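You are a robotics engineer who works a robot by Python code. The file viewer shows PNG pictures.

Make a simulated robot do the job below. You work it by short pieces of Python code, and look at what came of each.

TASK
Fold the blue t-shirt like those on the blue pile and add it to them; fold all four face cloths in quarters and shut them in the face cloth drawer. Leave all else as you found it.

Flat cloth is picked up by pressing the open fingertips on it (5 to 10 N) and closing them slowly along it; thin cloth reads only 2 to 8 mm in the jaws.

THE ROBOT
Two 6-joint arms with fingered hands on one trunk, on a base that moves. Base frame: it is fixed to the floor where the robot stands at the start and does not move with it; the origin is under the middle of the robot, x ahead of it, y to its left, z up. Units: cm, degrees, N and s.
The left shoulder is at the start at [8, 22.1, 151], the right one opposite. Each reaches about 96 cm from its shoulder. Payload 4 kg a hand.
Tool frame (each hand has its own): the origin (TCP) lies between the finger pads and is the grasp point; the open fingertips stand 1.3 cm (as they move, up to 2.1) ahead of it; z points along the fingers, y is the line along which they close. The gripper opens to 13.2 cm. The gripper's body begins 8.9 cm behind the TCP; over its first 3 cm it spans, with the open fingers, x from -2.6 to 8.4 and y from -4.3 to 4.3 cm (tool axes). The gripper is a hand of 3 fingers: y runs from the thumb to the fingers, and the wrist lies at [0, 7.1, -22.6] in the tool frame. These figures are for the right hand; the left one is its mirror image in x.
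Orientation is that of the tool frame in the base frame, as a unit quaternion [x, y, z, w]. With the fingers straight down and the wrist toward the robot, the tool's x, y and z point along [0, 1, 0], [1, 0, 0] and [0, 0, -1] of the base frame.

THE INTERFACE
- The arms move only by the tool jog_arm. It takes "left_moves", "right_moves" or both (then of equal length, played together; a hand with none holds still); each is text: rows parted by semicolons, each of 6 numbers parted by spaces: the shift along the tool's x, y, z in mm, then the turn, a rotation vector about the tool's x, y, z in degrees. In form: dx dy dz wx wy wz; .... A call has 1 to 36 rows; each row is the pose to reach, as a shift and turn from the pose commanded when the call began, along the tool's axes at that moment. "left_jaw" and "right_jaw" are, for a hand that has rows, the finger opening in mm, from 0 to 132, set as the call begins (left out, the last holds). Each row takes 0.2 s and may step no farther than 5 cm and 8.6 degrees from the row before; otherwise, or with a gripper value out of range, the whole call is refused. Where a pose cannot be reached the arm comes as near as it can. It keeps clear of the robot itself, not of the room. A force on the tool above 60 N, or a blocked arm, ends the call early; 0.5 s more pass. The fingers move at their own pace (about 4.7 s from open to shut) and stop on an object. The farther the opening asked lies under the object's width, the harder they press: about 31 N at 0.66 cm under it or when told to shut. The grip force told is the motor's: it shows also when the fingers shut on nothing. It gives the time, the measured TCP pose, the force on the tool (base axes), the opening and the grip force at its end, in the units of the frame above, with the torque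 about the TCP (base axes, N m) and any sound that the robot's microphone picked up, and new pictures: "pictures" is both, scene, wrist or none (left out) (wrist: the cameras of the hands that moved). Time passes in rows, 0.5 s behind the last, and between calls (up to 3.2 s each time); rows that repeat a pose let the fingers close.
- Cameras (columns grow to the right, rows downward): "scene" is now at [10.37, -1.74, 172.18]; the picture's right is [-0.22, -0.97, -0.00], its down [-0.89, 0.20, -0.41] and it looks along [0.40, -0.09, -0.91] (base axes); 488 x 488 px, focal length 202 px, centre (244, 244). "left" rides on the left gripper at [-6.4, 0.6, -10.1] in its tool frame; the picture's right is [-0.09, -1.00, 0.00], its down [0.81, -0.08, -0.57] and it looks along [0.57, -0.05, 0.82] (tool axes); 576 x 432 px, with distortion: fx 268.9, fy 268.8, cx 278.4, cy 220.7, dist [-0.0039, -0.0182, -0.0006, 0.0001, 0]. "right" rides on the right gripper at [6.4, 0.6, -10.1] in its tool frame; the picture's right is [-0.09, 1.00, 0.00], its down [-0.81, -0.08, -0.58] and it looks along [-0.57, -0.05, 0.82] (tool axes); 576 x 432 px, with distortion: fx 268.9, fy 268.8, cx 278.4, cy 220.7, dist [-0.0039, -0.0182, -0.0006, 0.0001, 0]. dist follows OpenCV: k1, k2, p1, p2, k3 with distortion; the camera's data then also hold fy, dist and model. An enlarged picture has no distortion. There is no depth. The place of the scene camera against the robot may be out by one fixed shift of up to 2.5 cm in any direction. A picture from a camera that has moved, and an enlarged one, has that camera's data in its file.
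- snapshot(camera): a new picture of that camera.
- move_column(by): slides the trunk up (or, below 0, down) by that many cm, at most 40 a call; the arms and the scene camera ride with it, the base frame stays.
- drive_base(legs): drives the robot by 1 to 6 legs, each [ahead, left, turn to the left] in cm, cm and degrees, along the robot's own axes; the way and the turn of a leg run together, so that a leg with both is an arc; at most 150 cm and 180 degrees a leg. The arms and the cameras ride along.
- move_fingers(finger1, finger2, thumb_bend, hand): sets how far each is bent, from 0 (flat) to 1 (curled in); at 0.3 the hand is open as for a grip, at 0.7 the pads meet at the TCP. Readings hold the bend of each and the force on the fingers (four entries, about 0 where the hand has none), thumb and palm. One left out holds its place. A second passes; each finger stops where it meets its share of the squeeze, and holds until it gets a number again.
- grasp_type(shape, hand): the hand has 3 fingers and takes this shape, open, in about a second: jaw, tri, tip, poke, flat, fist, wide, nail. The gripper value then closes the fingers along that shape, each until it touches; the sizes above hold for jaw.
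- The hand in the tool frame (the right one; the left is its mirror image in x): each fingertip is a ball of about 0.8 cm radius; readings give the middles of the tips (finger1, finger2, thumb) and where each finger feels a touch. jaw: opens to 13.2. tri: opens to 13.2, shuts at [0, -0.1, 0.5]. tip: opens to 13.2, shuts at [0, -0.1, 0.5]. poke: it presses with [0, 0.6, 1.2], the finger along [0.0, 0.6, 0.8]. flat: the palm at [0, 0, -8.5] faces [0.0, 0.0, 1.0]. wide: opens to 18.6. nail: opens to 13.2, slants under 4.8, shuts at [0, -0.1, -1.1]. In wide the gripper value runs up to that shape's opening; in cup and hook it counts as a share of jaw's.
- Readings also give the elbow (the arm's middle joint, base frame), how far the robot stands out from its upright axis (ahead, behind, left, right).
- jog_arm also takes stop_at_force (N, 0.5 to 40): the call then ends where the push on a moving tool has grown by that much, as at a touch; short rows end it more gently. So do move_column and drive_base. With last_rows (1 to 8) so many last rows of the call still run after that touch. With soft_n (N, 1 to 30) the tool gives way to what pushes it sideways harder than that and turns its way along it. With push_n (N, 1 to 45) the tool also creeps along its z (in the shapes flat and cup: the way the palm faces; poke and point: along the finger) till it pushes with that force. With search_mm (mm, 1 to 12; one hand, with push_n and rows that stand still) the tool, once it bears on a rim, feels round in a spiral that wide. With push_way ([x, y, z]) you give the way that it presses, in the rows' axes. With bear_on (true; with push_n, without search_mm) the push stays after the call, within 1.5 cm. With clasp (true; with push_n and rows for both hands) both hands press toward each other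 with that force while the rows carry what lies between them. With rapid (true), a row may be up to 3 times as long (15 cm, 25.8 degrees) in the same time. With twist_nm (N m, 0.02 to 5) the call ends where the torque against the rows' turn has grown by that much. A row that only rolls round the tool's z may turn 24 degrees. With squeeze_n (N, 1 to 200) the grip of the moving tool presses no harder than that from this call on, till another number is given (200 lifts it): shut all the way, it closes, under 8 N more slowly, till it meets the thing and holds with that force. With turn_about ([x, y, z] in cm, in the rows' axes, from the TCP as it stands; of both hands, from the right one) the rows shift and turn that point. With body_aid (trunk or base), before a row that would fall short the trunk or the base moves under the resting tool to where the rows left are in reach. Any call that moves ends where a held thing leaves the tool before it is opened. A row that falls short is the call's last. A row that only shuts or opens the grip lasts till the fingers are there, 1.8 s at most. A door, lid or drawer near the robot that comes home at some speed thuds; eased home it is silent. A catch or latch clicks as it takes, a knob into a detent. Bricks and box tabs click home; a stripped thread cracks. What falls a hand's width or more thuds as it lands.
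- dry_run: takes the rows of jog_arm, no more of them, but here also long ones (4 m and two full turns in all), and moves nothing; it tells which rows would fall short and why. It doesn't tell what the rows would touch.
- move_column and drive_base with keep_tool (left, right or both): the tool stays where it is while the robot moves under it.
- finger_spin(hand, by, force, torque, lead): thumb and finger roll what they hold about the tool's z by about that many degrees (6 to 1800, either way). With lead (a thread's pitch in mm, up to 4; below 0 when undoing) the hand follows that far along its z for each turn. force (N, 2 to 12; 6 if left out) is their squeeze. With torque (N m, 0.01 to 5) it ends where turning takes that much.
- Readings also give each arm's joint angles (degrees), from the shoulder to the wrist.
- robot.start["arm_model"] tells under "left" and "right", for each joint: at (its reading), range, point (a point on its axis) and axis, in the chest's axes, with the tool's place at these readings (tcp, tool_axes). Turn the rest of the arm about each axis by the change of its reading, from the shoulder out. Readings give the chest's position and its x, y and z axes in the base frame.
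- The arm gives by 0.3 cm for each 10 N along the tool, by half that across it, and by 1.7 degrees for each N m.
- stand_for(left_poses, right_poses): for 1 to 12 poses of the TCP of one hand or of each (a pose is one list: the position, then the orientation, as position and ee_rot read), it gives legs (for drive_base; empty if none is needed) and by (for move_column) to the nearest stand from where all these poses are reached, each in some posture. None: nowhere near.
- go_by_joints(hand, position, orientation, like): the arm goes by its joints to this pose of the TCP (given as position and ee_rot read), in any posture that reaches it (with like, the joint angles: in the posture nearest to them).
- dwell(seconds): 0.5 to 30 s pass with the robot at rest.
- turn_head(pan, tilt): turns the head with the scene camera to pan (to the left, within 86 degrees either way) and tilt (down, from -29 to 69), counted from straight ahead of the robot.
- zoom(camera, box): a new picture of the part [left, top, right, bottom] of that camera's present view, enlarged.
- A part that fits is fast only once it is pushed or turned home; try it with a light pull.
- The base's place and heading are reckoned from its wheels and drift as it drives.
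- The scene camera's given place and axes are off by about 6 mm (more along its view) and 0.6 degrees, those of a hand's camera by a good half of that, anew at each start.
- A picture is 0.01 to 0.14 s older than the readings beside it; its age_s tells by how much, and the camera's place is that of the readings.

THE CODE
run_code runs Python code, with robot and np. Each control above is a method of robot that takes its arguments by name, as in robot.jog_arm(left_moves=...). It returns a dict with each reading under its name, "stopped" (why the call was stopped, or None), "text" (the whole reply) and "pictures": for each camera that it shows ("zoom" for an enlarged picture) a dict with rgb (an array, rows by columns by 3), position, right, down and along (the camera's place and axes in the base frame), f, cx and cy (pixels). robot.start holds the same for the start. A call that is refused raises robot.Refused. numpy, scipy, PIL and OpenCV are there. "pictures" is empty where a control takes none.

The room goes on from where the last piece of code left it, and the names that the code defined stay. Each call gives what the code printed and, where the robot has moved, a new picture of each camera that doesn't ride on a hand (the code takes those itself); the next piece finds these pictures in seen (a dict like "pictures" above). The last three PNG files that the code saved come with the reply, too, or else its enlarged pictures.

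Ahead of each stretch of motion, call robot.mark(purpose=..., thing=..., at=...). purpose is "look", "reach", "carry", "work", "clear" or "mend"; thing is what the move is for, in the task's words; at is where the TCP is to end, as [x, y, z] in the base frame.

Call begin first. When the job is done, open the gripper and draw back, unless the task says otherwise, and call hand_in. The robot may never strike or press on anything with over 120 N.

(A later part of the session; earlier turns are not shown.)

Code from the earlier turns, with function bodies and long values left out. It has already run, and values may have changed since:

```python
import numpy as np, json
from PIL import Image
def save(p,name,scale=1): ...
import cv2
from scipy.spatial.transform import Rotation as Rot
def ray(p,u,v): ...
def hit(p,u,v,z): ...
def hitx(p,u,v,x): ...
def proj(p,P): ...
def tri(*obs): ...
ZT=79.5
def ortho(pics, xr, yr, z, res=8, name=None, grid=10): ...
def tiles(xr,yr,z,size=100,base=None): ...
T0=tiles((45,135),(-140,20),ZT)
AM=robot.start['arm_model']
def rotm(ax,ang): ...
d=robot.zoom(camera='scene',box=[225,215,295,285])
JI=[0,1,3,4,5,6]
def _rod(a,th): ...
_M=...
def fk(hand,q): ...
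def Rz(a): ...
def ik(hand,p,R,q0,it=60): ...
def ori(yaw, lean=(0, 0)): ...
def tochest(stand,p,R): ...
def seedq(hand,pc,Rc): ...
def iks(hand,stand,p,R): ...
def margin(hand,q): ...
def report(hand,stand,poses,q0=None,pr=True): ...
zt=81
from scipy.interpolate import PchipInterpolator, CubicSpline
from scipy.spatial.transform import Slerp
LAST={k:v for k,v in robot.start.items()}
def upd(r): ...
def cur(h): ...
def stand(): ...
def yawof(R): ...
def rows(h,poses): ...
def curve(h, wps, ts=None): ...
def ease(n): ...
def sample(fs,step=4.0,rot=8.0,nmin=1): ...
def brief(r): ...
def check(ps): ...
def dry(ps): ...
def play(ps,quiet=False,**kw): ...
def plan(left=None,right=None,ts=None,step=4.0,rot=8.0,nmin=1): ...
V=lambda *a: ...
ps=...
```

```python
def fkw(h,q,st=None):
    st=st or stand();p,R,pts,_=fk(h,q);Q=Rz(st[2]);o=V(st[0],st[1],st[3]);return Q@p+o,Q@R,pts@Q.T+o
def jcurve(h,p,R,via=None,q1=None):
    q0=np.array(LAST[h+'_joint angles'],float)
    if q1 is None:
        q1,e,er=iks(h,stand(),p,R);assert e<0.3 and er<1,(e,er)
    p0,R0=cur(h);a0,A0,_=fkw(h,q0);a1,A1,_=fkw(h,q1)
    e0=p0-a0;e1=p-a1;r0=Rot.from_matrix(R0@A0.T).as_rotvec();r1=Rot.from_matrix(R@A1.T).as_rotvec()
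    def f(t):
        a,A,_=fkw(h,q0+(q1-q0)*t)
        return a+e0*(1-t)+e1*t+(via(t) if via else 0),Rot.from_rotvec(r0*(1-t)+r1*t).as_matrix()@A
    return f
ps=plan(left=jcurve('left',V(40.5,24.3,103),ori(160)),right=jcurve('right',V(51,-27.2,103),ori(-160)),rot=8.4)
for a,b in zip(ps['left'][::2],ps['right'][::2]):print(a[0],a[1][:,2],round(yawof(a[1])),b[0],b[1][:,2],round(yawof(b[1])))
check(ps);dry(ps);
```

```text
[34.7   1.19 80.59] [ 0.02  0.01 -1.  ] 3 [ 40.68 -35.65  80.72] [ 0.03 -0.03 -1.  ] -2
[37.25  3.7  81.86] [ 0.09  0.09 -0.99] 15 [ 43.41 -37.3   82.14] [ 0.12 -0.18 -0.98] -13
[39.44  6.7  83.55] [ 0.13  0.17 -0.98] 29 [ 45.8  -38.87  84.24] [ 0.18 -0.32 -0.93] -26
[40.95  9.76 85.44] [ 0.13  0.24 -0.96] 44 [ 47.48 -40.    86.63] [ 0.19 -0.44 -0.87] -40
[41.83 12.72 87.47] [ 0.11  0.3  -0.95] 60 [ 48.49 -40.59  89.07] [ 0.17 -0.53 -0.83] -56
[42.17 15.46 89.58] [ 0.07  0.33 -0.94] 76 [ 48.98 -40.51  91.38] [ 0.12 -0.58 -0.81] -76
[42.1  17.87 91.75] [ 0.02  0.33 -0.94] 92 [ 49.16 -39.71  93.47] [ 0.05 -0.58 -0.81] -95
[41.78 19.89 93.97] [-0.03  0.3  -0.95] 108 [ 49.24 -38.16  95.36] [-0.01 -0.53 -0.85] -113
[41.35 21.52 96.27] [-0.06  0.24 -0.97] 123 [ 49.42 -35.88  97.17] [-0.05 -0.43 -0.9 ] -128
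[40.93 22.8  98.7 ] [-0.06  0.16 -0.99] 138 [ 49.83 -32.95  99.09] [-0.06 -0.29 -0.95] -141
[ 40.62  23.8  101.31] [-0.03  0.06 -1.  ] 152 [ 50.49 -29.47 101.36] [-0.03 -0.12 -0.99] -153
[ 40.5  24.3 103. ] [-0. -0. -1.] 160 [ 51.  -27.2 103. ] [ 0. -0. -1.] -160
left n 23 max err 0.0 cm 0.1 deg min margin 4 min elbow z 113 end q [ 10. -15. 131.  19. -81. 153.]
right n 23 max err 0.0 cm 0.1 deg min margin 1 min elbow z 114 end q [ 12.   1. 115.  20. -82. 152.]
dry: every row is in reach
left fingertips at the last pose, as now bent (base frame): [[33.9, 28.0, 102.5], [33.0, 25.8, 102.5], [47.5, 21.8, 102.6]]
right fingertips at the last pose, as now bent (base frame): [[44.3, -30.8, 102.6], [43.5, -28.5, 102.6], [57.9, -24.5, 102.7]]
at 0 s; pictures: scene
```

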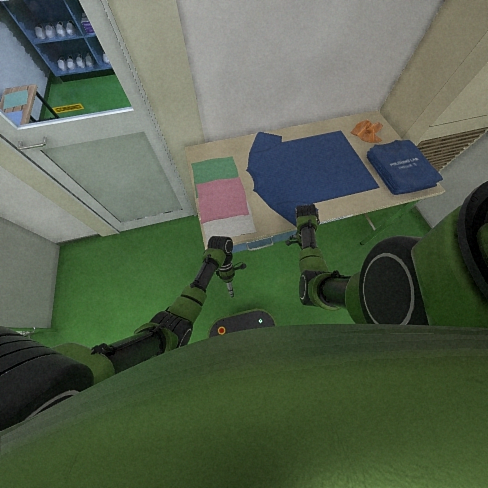

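```python
ps=plan(left=jcurve('left',V(40.5,24.3,103),ori(160)),right=jcurve('right',V(51,-27.2,103),ori(-160),via=lambda t:V(-4,0,0)*np.sin(np.pi*t**0.7)),rot=8.4)
check(ps)
robot.mark(purpose='reach',thing='blue t-shirt',at=[58,-41,92])
r=play(ps,left_jaw=50,right_jaw=50)
print(r['left_fingertips'],r['right_fingertips'])
P1=robot.snapshot(camera='scene')['pictures']['scene']
if not r['stopped']:
    def drive_to(x,y,hd,**kw):
        x0,y0,h0=LAST['robot x, y, heading'];dh=hd-h0
        d=Rz(h0+dh/2).T@V(x-x0,y-y0,0)
        if abs(dh)>1e-3: d*=np.radians(dh/2)/np.sin(np.radians(dh/2))
        r=upd(robot.drive_base(legs=[[round(float(d[0]),2),round(float(d[1]),2),round(float(dh),2)]],**kw));brief(r);return r
    pl1=robot.snapshot(camera='left')['pictures']['left'];pr1=robot.snapshot(camera='right')['pictures']['right']
    save(pl1,'l.png',1.5);save(pr1,'r.png',1.5)
    T1=tiles((45,135),(-140,20),ZT)
    ortho(T1,(45,135),(-140,20),ZT,res=8,name='o.png')
```

```text
left n 23 max err 0.0 cm 0.1 deg min margin 4 min elbow z 113 end q [ 10. -15. 131.  19. -81. 153.]
right n 23 max err 0.0 cm 0.1 deg min margin 0 min elbow z 113 end q [ 12.   1. 115.  20. -82. 152.]
t=5.8 stopped=None
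 l p=[ 40.45  24.4  103.05] yaw=160 F=[0.2, -0.2, -0.5] w=4.97 g=0.0 q=[11, -15, 132, 19, -81, 153]
 r p=[ 50.87 -27.12 103.09] yaw=-160 F=[0.3, -0.2, -0.2] w=4.95 g=0.0 q=[12, 1, 116, 20, -82, 152]
 base [0.17, 0.07, 0.3] chest z 150.98
 left joints allow a turn about the tool's z of: [60.0, -10.0] | right joints allow a turn about the tool's z of: [20.0, -60.0]
[[-1.23, 3.19, 0.44], [1.2, 3.18, 0.48], [-0.04, -3.4, 0.3]] [[1.22, 3.32, 0.51], [-1.25, 3.28, 0.52], [-0.01, -3.41, 0.35]]
at 6 s; pictures: scene, l.png, r.png, o.png
```

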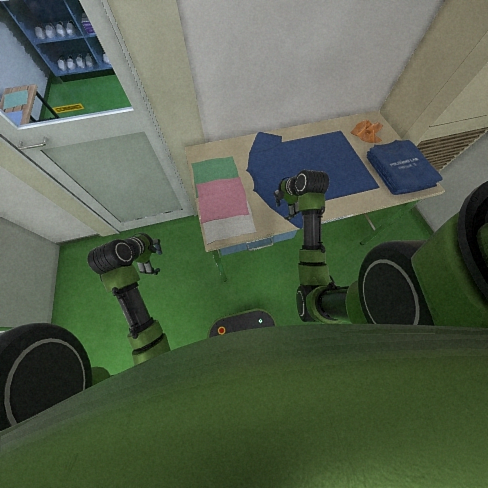

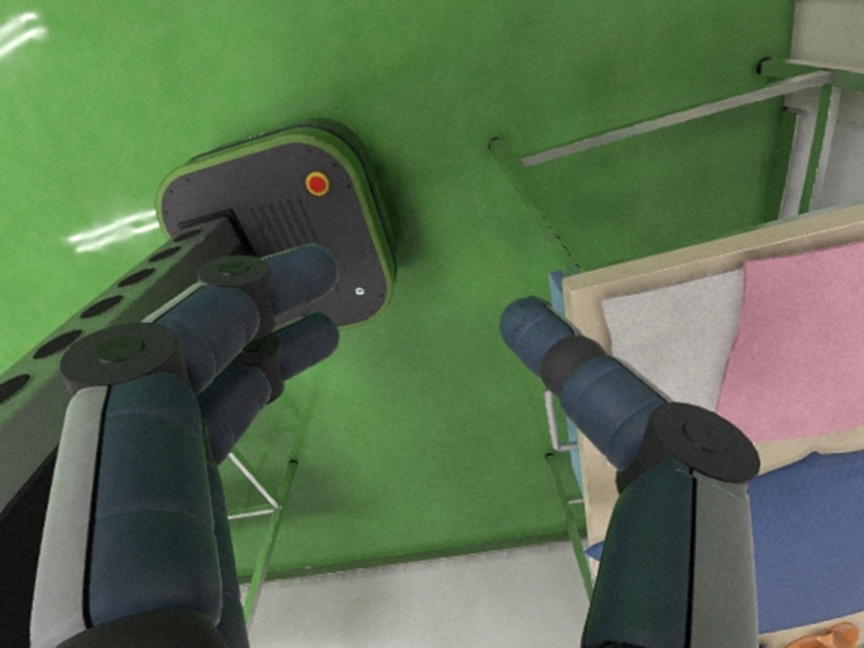

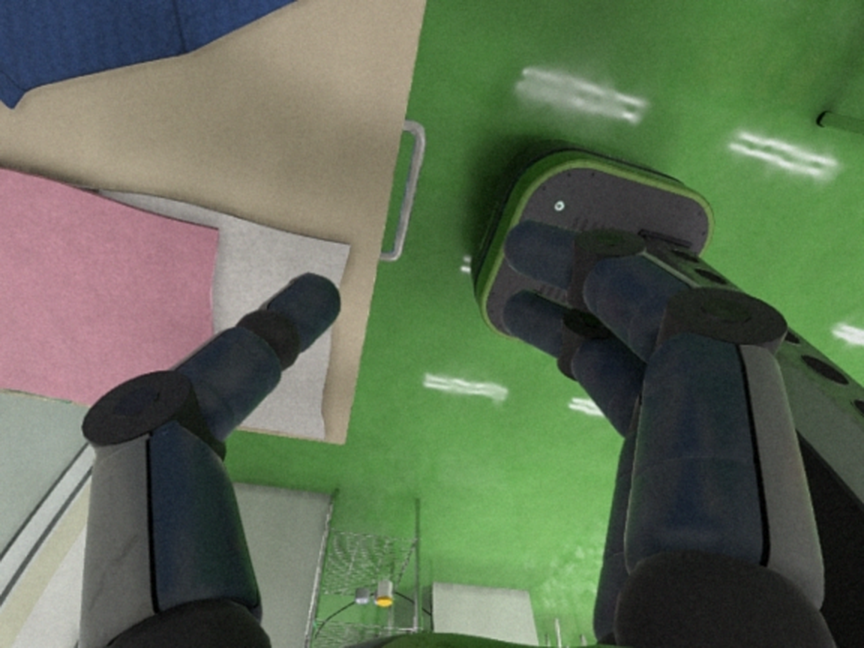

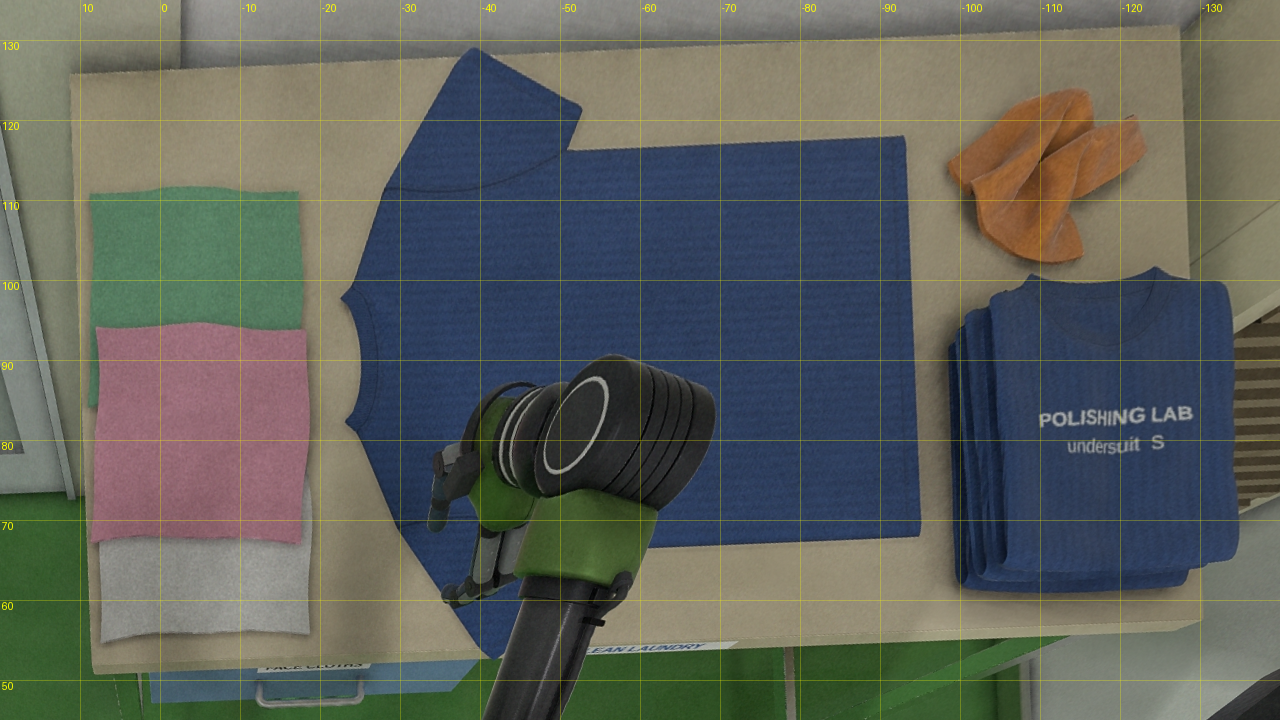

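```python
k=1/1.5
for nm,l_,r_,s_ in [('whiteNL',(602,299),(325,437),(54.8,7.3)),('tableFL',(565,278),(345,444),(51.9,8.5)),('collar',(815,452),(12,107),(82.3,-23.1))]:
    print(nm,tri((pl1,l_[0]*k,l_[1]*k),(pr1,r_[0]*k,r_[1]*k)),s_)
for zt in (78,79,80):
    print(zt,'whiteNR',hit(pr1,350*k,244*k,zt),'pinkNR',hit(pr1,219*k,229*k,zt+.5),'collar',hit(pr1,12*k,107*k,zt),'pinkNL',hit(pl1,745*k,262*k,zt+.5),'whiteNL',hit(pl1,602*k,299*k,zt))
D=d['pictures']['zoom']
print('handle L',tri((pr1,396*k,256*k),(D,170,243)),'R',tri((pr1,420*k,128*k),(D,330,205)))
print('handle R by hands',tri((pr1,420*k,128*k),(pl1,556*k,447*k)))
zz=robot.zoom(camera='left',box=[340,160,460,340]);zz2=robot.zoom(camera='right',box=[200,60,330,190])
```

```text
whiteNL (array([53.88,  7.35, 80.  ]), [0.24, 0.24]) (54.8, 7.3)
tableFL (array([51.1 ,  9.68, 78.61]), [0.09, 0.09]) (51.9, 8.5)
collar (array([ 81.04, -23.12,  80.45]), [0.25, 0.25]) (82.3, -23.1)
78 whiteNR [ 54.81 -17.57  78.  ] pinkNR [ 66.36 -16.26  78.5 ] collar [ 82.83 -22.44  78.  ] pinkNL [67.93  7.02 78.5 ] whiteNL [54.85  5.93 78.  ]
79 whiteNR [ 54.75 -18.02  79.  ] pinkNR [ 65.96 -16.75  79.5 ] collar [ 81.97 -22.75  79.  ] pinkNL [67.18  7.71 79.5 ] whiteNL [54.49  6.64 79.  ]
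80 whiteNR [ 54.68 -18.47  80.  ] pinkNR [ 65.56 -17.24  80.5 ] collar [ 81.1  -23.06  80.  ] pinkNL [66.44  8.39 80.5 ] whiteNL [54.13  7.35 80.  ]
handle L (array([ 50.24, -14.04,  70.86]), [0.3, 0.3]) R (array([ 50.9, -27.3,  70.2]), [0.29, 0.29])
handle R by hands (array([ 50.61, -27.46,  69.66]), [0.08, 0.08])
at 6 s; pictures: 043_zoom.png, 044_zoom.png
```

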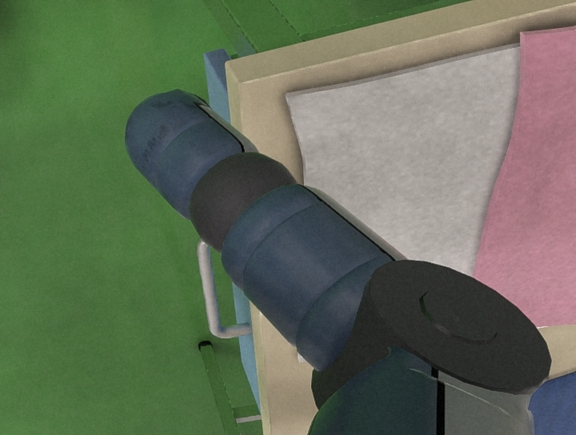

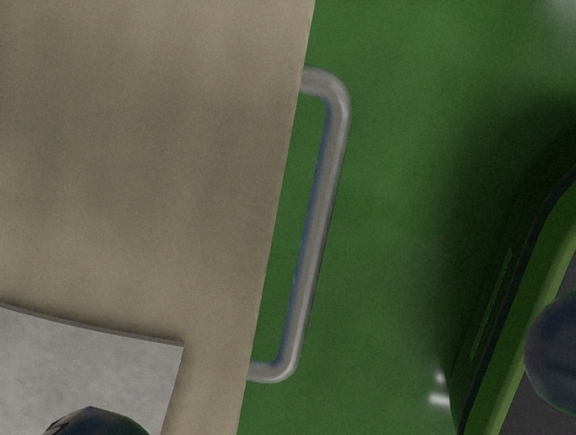

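```python
robot.mark(purpose='reach',thing='blue t-shirt',at=[58,-41,92])
r=drive_to(18.5,-67,2.4)
r=upd(robot.move_column(by=-11));brief(r)
r=upd(robot.turn_head(pan=0,tilt=55))
def hands(scale=1.5):
    global PL,PR
    PL=robot.snapshot(camera='left')['pictures']['left'];PR=robot.snapshot(camera='right')['pictures']['right']
    im=np.concatenate([PL['rgb'],PR['rgb']],1)
    Image.fromarray(im.astype(np.uint8)).resize((int(im.shape[1]*scale),int(im.shape[0]*scale)),Image.LANCZOS).save('hands.png')
hands()
T2=tiles((45,135),(-140,20),ZT)
ortho(T2,(45,135),(-140,20),ZT,res=8,name='o.png');
```

```text
t=10.3 stopped=None
 l p=[ 57.47 -41.92 103.05] yaw=162 F=[-0.4, -0.2, 0.5] w=4.97 g=0.0 q=[11, -15, 132, 19, -81, 153]
 r p=[ 69.52 -93.11 103.06] yaw=-158 F=[0.0, -0.3, -0.1] w=4.95 g=0.0 q=[12, 1, 116, 20, -82, 152]
 base [18.1, -67.67, 1.6] chest z 150.98
t=12.3 stopped=None
 l p=[ 57.42 -41.84  92.09] yaw=162 F=[-0.1, 0.2, -0.3] w=4.97 g=0.1 q=[11, -15, 132, 19, -81, 153]
 r p=[ 69.45 -93.09  92.19] yaw=-158 F=[-0.1, -0.3, -0.4] w=4.95 g=0.0 q=[12, 1, 116, 20, -82, 152]
 base [18.1, -67.67, 1.6] chest z 139.96
at 13 s; pictures: scene, hands.png, o.png
```

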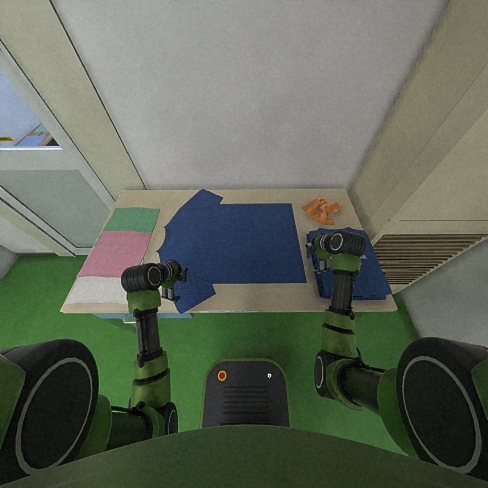

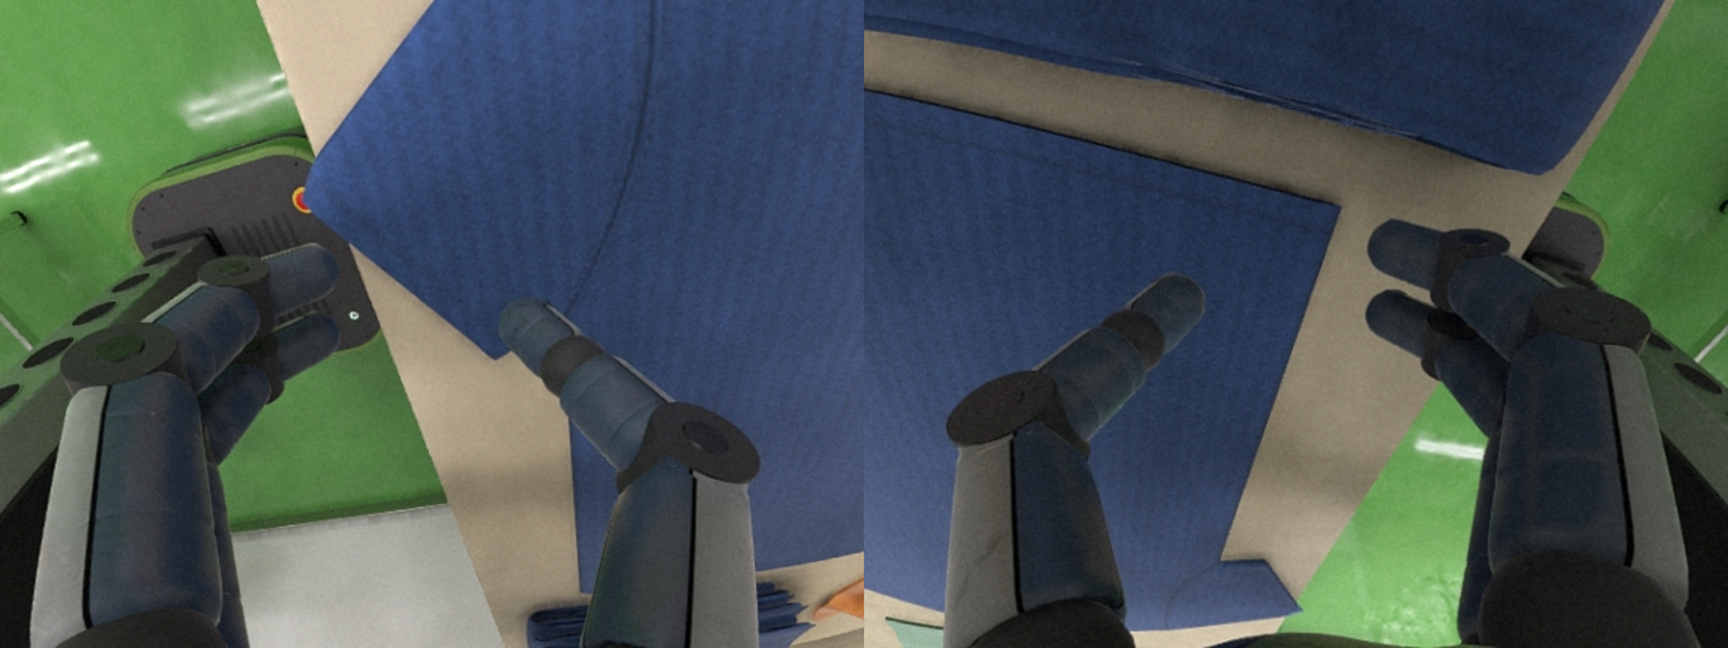

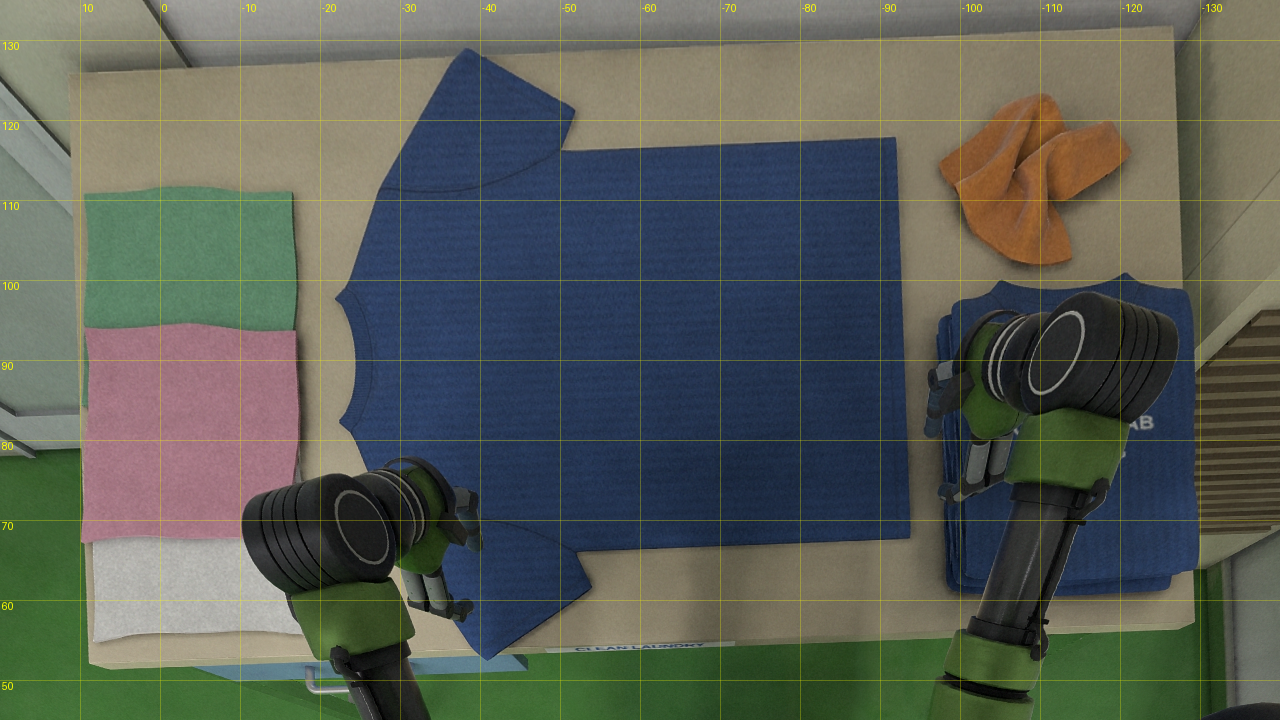

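```python
def HL(u,v,z=79.8): return hit(PL,u/1.5,v/1.5,z)
def HR(u,v,z=79.8): return hit(PR,(u-864)/1.5,v/1.5,z)
print('tip',HL(307,200),'lowtip',HL(497,358),HR(1267,560),'armpit',HR(1222,558),'hem',HR(1340,207),HL(581,592),'hem edge',HR(864,93))
print('table edge',HL(257,0,79.5),HL(500,645,79.5),HR(1672,0,79.5))
print('tri hem',tri((PR,(1340-864)/1.5,207/1.5),(PL,581/1.5,592/1.5)))
print('tri lowtip',tri((PR,(1267-864)/1.5,560/1.5),(PL,497/1.5,358/1.5)))
# pile height from two scene views
c0=T0[0]['position'];c2=T2[0]['position'];print(c0,c2)
def tri2(ca,pa,cb,pb):
    A=np.zeros((3,3));b=np.zeros(3)
    for c,p in((ca,pa),(cb,pb)):
        d=V(p[0],p[1],ZT)-c;d/=np.linalg.norm(d);M=np.eye(3)-np.outer(d,d);A+=M;b+=M@c
    return np.linalg.solve(A,b)
sh=V(-0.1,1.1)
for a_,b_ in [((100.8,-108.8),(100,-105)),((101.7,-124.3),(101,-120.7))]:
    print(tri2(c0,a_,c2+V(0.1,-1.1,0),V(*b_)-sh))
print('pile top edge by right cam',[HR(u,v,z) for z in (84,85) for u,v in((864,20),(1545,172))])
zz=robot.zoom(camera='right',box=[0,0,300,120]);zz=robot.zoom(camera='left',box=[330,360,576,432])
```

```text
tip [ 51.44 -40.75  79.8 ] lowtip [ 60.37 -54.29  79.8 ] [ 59.59 -53.7   79.8 ] armpit [ 64.54 -52.7   79.8 ] hem [ 66.14 -93.33  79.8 ] [ 66.49 -94.93  79.8 ] hem edge [ 90.91 -92.29  79.8 ]
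table edge [ 52.47 -32.03  79.5 ] [  54.39 -112.49   79.5 ] [  54.92 -106.81   79.5 ]
tri hem (array([ 66.29, -93.47,  80.35]), [0.02, 0.02])
tri lowtip (array([ 60.04, -54.18,  80.04]), [0.32, 0.32])
[ 10.37  -1.74 172.18] [ 30.   -67.14 162.68]
[  97.   -104.38   83.29]
[  98.06 -119.47   83.13]
pile top edge by right cam [array([ 86.83, -96.36,  84.  ]), array([ 59.11, -98.43,  84.  ]), array([ 85.98, -96.52,  85.  ]), array([ 59.78, -98.47,  85.  ])]
at 13 s; pictures: 062_zoom.png, 063_zoom.png
```

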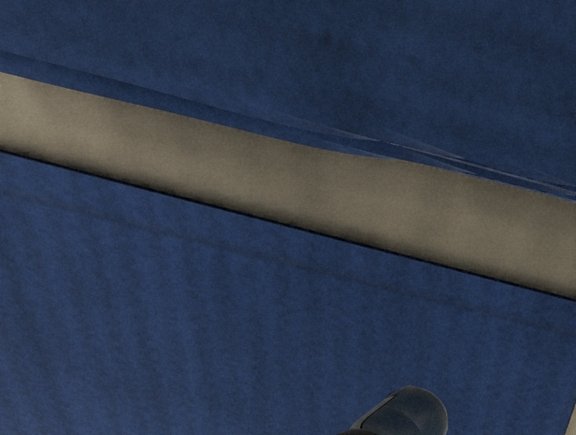

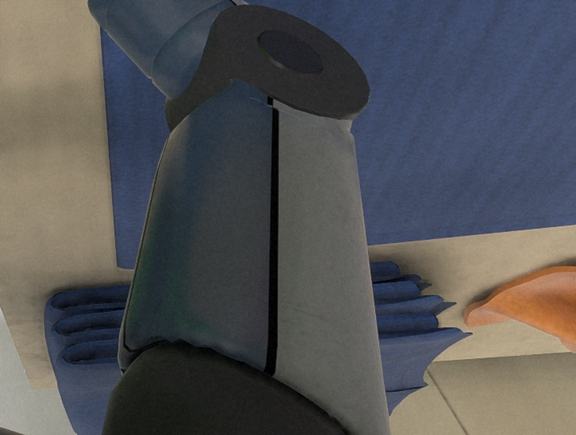

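```python
robot.mark(purpose='reach',thing='blue t-shirt near sleeve and hem corner',at=[57.3,-42.8,81.1])
ps=plan(left=[(V(57.3,-42.8,82.4),ori(163))],right=[(V(70.0,-89.8,82.4),ori(-163))],step=3)
check(ps);r=play(ps)
def still(n): return '; '.join(['0 0 0 0 0 0']*n)
def press(hs,n=6,f=7,**kw):
    r=upd(robot.jog_arm(**{h+'_moves':still(n) for h in hs},push_n=f,**kw));brief(r);return r
B2=('left','right')
r=press(B2,6,7)
print(r['left_finger forces'],r['right_finger forces'],r['left_fingertips'],r['right_fingertips'])
hands()
```

```text
left n 6 max err 0.0 cm 0.0 deg min margin 17 min elbow z 103 end q [  8. -19. 118.  19. -64. 150.]
right n 6 max err 0.0 cm 0.0 deg min margin 15 min elbow z 102 end q [  6.  -2. 102.  15. -63. 157.]
t=15.8 stopped=None
 l p=[ 57.28 -42.79  82.4 ] yaw=163 F=[0.4, 0.3, 0.5] w=4.97 g=0.1 q=[8, -19, 118, 19, -64, 150]
 r p=[ 70.06 -89.74  82.47] yaw=-163 F=[0.5, -0.5, -0.3] w=4.95 g=0.0 q=[6, -2, 103, 15, -64, 157]
 base [18.1, -67.67, 1.6] chest z 139.96
 left joints allow a turn about the tool's z of: [80.0, -10.0] | right joints allow a turn about the tool's z of: [10.0, -90.0]
t=17.2 stopped=None
 l p=[ 57.28 -42.78  81.59] yaw=163 F=[0.0, -0.1, 6.2] w=5.03 g=0.0 q=[8, -19, 117, 20, -62, 149]
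 r p=[ 70.05 -89.76  81.57] yaw=-163 F=[-0.7, 0.0, 8.2] w=5.05 g=0.0 q=[6, -2, 101, 15, -62, 156]
 base [18.1, -67.67, 1.6] chest z 139.98
 left joints allow a turn about the tool's z of: [80.0, -10.0] | right joints allow a turn about the tool's z of: [10.0, -90.0]
[0.0, 0.1, 0.1, 0.0, 0.1, 0.0] [0.0, 0.0, 0.0, 0.0, 0.0, 0.0] [[-1.23, 3.19, 0.44], [1.22, 3.25, 0.5], [-0.04, -3.4, 0.3]] [[1.22, 3.32, 0.51], [-1.25, 3.28, 0.52], [-0.01, -3.41, 0.35]]
at 17 s; pictures: scene, hands.png
```

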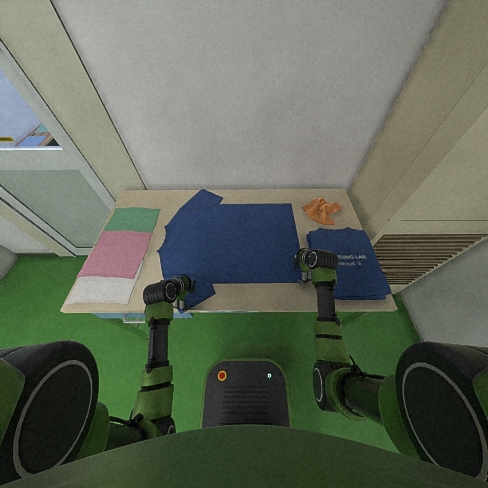

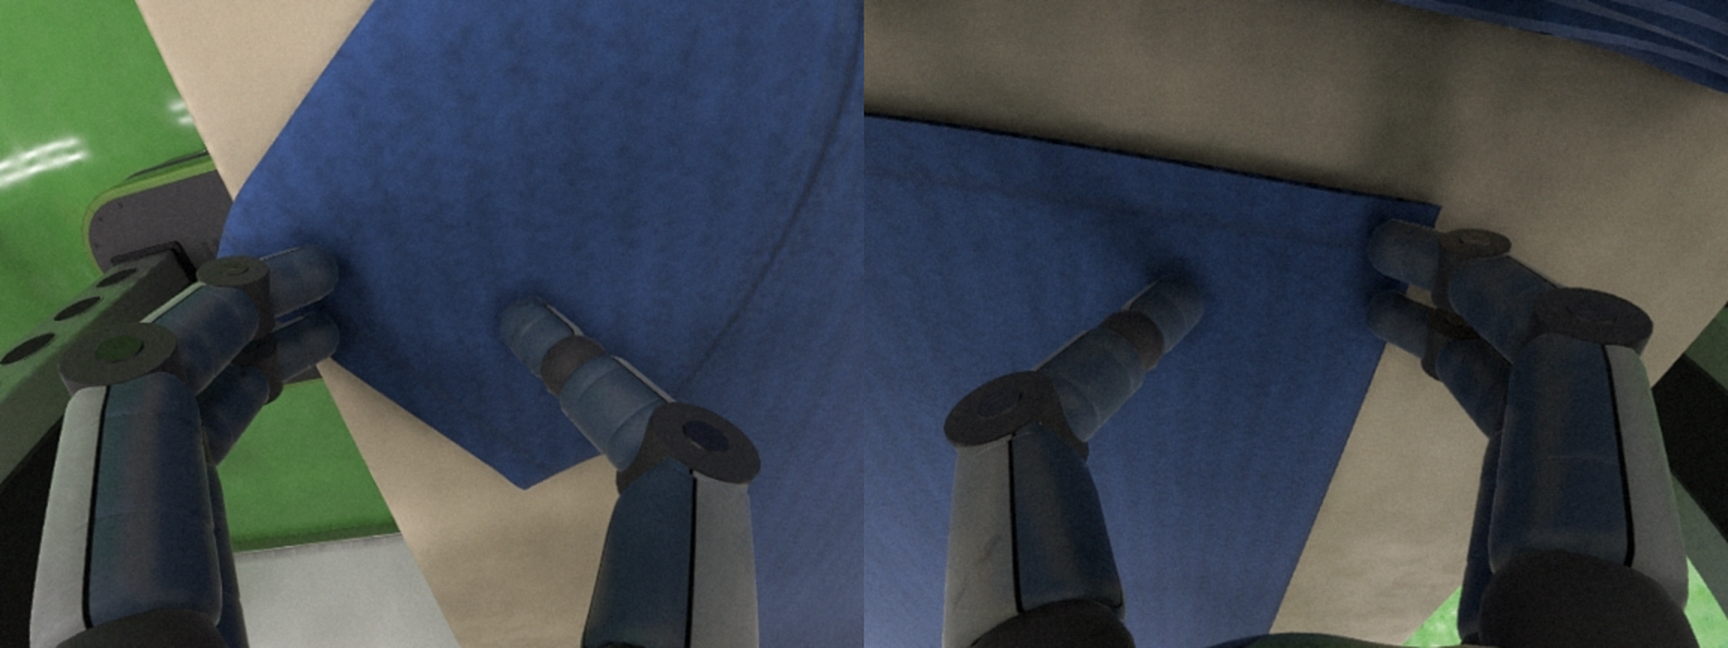

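```python
ZT=80.2
r=press(B2,11,7,left_jaw=0,right_jaw=0)
print(r['left_finger forces'],r['right_finger forces'],r['left_fingertips'],r['right_fingertips'])
hands()
```

```text
t=22.4 stopped=None
 l p=[ 57.35 -42.79  81.56] yaw=163 F=[0.9, -1.0, 7.5] w=0.0 g=31.5 q=[8, -19, 117, 20, -62, 149]
 r p=[ 70.11 -89.72  81.59] yaw=-163 F=[-0.5, 1.4, 6.2] w=0.1 g=30.5 q=[6, -2, 101, 15, -62, 156]
 base [18.1, -67.67, 1.6] chest z 139.97
 left joints allow a turn about the tool's z of: [80.0, -10.0] | right joints allow a turn about the tool's z of: [10.0, -90.0]
[0.1, 0.1, 0.0, 0.0, 0.0, 0.1] [0.0, 0.1, 0.0, 0.0, 0.0, 0.1] [[-1.17, 0.28, 0.46], [1.15, 0.28, 0.33], [-0.03, -0.8, 0.41]] [[1.22, 0.37, 0.49], [-1.28, 0.57, 0.5], [0.07, -1.2, 0.42]]
at 22 s; pictures: scene, hands.png
```

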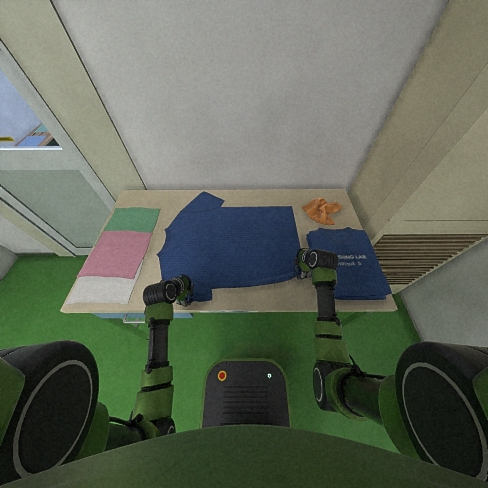

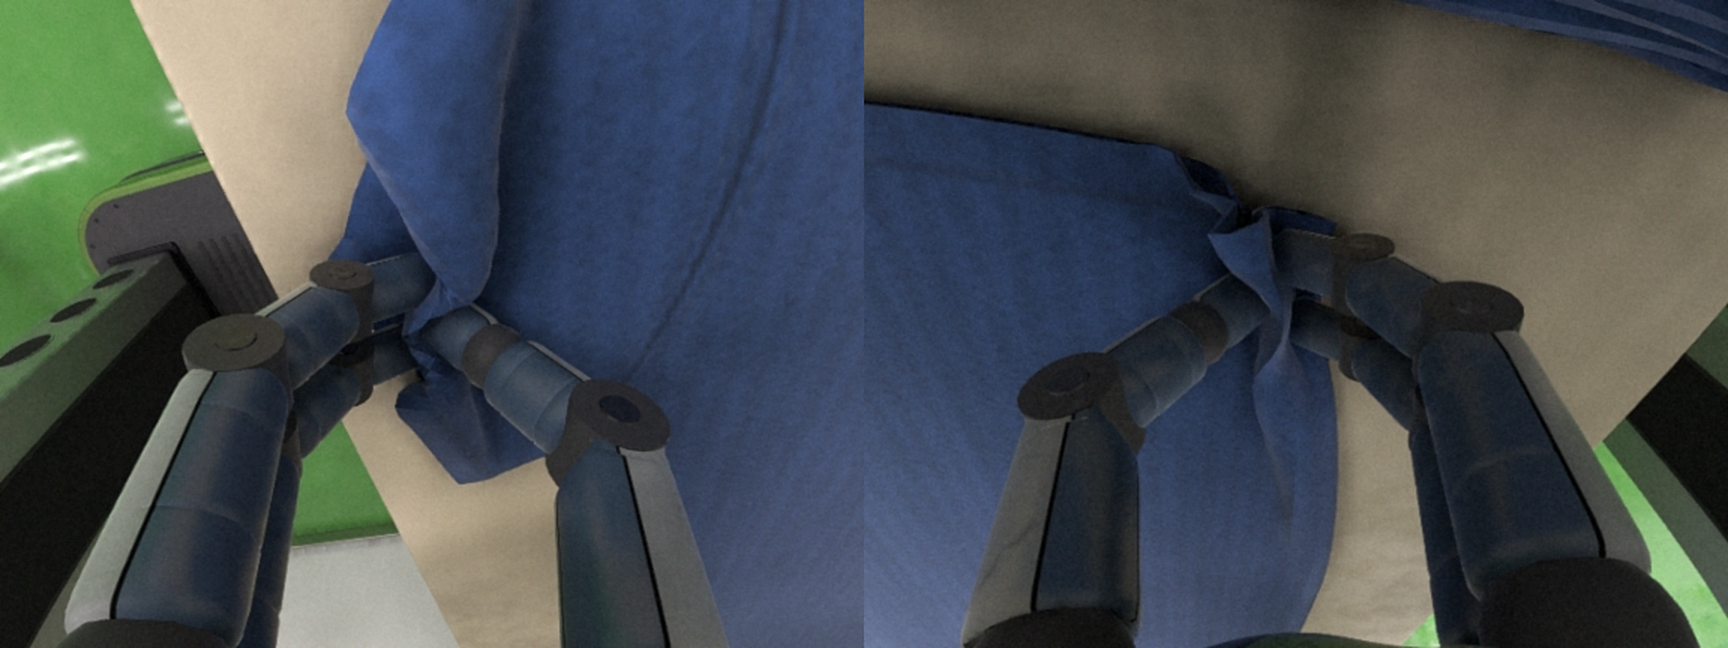

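```python
U=V(np.cos(np.radians(2.4)),np.sin(np.radians(2.4)),0)   # table depth direction
W=V(-U[1],U[0],0)                                           # table left direction
UP=V(0,0,1)
pL,RL=cur('left');pR,RR=cur('right')
robot.mark(purpose='work',thing='blue t-shirt: draw nearer for folding',at=list(pL-8*U+2*UP))
ps=plan(left=[(pL-1*U+1.5*UP,RL),(pL-8*U+2*UP,RL)],right=[(pR-1*U+1.5*UP,RR),(pR-8*U+2*UP,RR)],step=1.2)
check(ps);r=play(ps)
SOFF=V(-1.4,-0.1,0.3)
def fix(p):
    p=dict(p);p['position']=np.array(p['position'])+Rz(LAST['robot x, y, heading'][2])@SOFF;return p
def top(xr=(45,135),yr=(-140,20),z=None,res=8,name='o.png',grid=10):
    global TT
    z=ZT if z is None else z
    TT=[fix(p) for p in tiles(xr,yr,z)];return ortho(TT,xr,yr,z,res=res,name=name,grid=grid)
hands();top();
```

```text
left n 11 max err 0.0 cm 0.0 deg min margin 19 min elbow z 103 end q [ 12. -32. 128.  22. -62. 145.]
right n 11 max err 0.0 cm 0.0 deg min margin 15 min elbow z 102 end q [  8. -13. 115.  16. -65. 155.]
t=25.1 stopped=None
 l p=[ 49.33 -43.16  83.34] yaw=163 F=[0.5, -0.9, 0.3] w=0.0 g=31.0 q=[12, -32, 128, 22, -62, 145]
 r p=[ 62.1  -90.11  83.35] yaw=-163 F=[0.4, 0.0, -0.2] w=0.1 g=31.5 q=[8, -14, 116, 16, -65, 156]
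 base [18.1, -67.67, 1.6] chest z 139.96
 left joints allow a turn about the tool's z of: [0.0, -10.0] | right joints allow a turn about the tool's z of: [10.0, -80.0]
at 27 s; pictures: scene, hands.png, o.png
```

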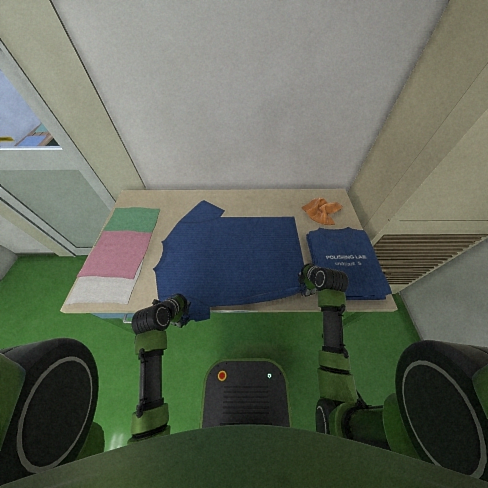

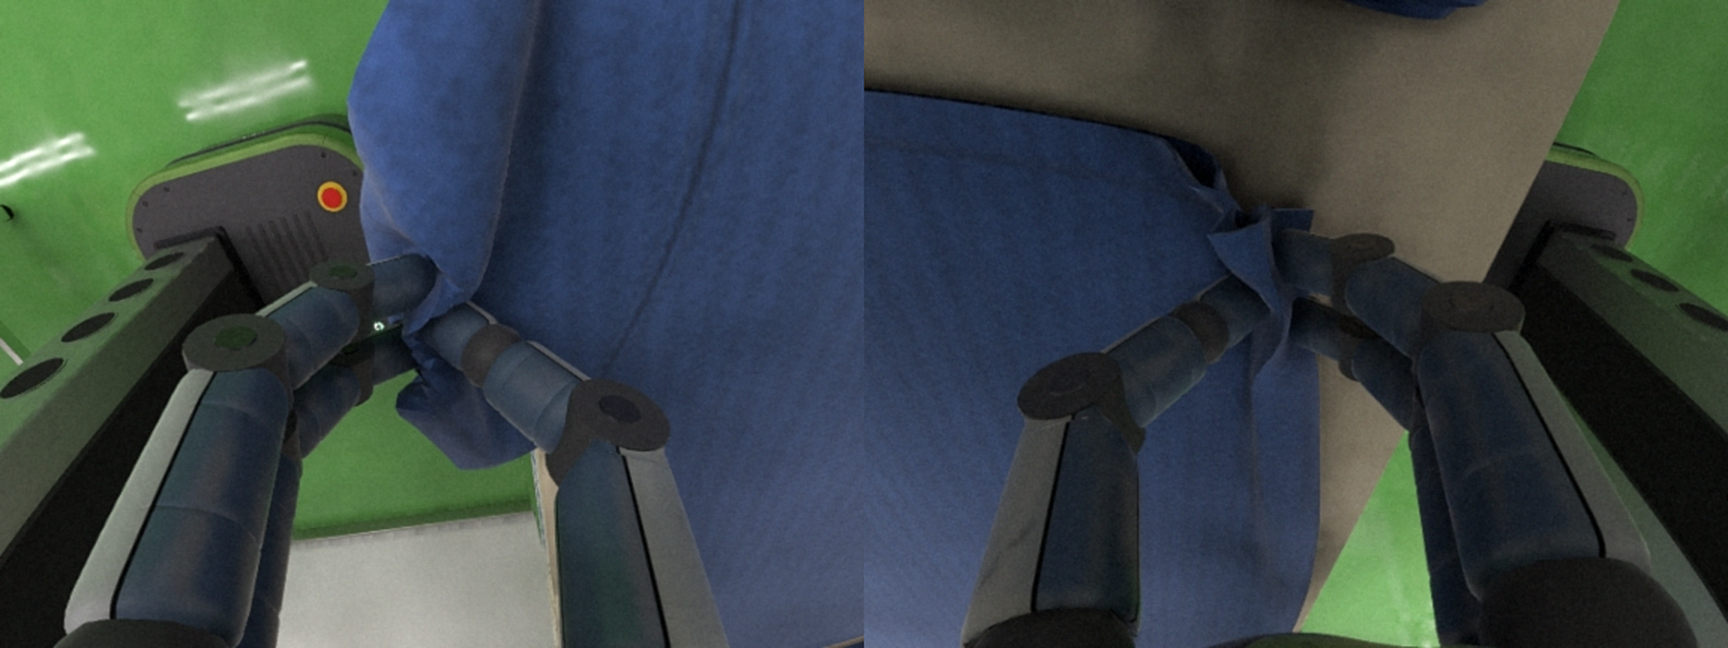

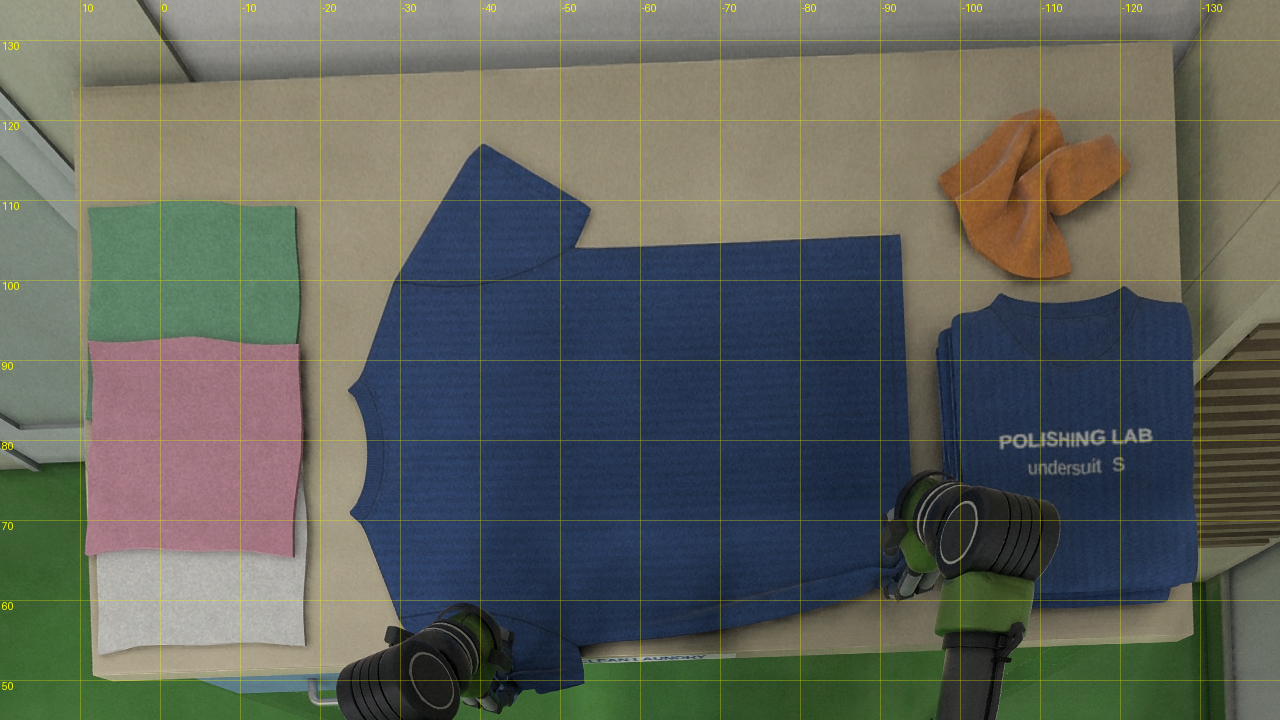

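```python
def arc(h,pend,apex,yaw1,lean1,shape=0.8,lean0=(0,0),lpow=1.3):
    p0,R0=cur(h);R1=ori(yaw1,lean1);sl=Slerp([0,1],Rot.from_matrix(np.array([R0,R1])))
    def f(t):
        s=(1-np.cos(np.pi*t))/2*shape+t*(1-shape)
        p=p0+(pend-p0)*s;base=p0[2]+(pend[2]-p0[2])*t
        p[2]=base+(apex-(p0[2]+pend[2])/2)*np.sin(np.pi*t)
        return p,sl(min(1,max(0,t))**lpow).as_matrix()
    return f
endL=V(79.3,-41.9,84.2);endR=V(70.6,-89.8,83.8)
robot.mark(purpose='work',thing='blue t-shirt: fold near side in',at=list(endL))
ps=plan(left=arc('left',endL,95.5,163,(-30,-1)),right=arc('right',endR,86.6,-163,(-35,-1)),step=2.6)
check(ps);d_=dry(ps)
if 'every row' in d_['text']:
    r=play(ps);hands();top()
```

```text
left n 19 max err 0.0 cm 0.0 deg min margin 9 min elbow z 102 end q [  4.  38.  49.  13. -80. 159.]
right n 19 max err 0.0 cm 0.0 deg min margin 8 min elbow z 102 end q [  4.  22.  74.  10. -92. 164.]
dry: every row is in reach
left fingertips at the last pose, as now bent (base frame): [[79.0, -40.6, 83.6], [78.6, -42.9, 84.0], [79.8, -42.1, 83.3]]
right fingertips at the last pose, as now bent (base frame): [[70.3, -91.0, 83.4], [69.5, -88.8, 83.8], [71.3, -89.4, 82.8]]
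t=31.1 stopped=None
 l p=[ 79.37 -41.78  84.  ] yaw=160 F=[0.3, -0.3, -0.2] w=0.0 g=31.0 q=[4, 37, 50, 13, -80, 159]
 r p=[ 70.6  -89.74  83.78] yaw=-160 F=[-1.0, 0.8, 0.4] w=0.12 g=31.0 q=[4, 21, 76, 10, -93, 164]
 base [18.1, -67.67, 1.6] chest z 139.96
 left joints allow a turn about the tool's z of: [40.0, -10.0] | right joints allow a turn about the tool's z of: [0.0, -70.0]
at 31 s; pictures: scene, hands.png, o.png
```

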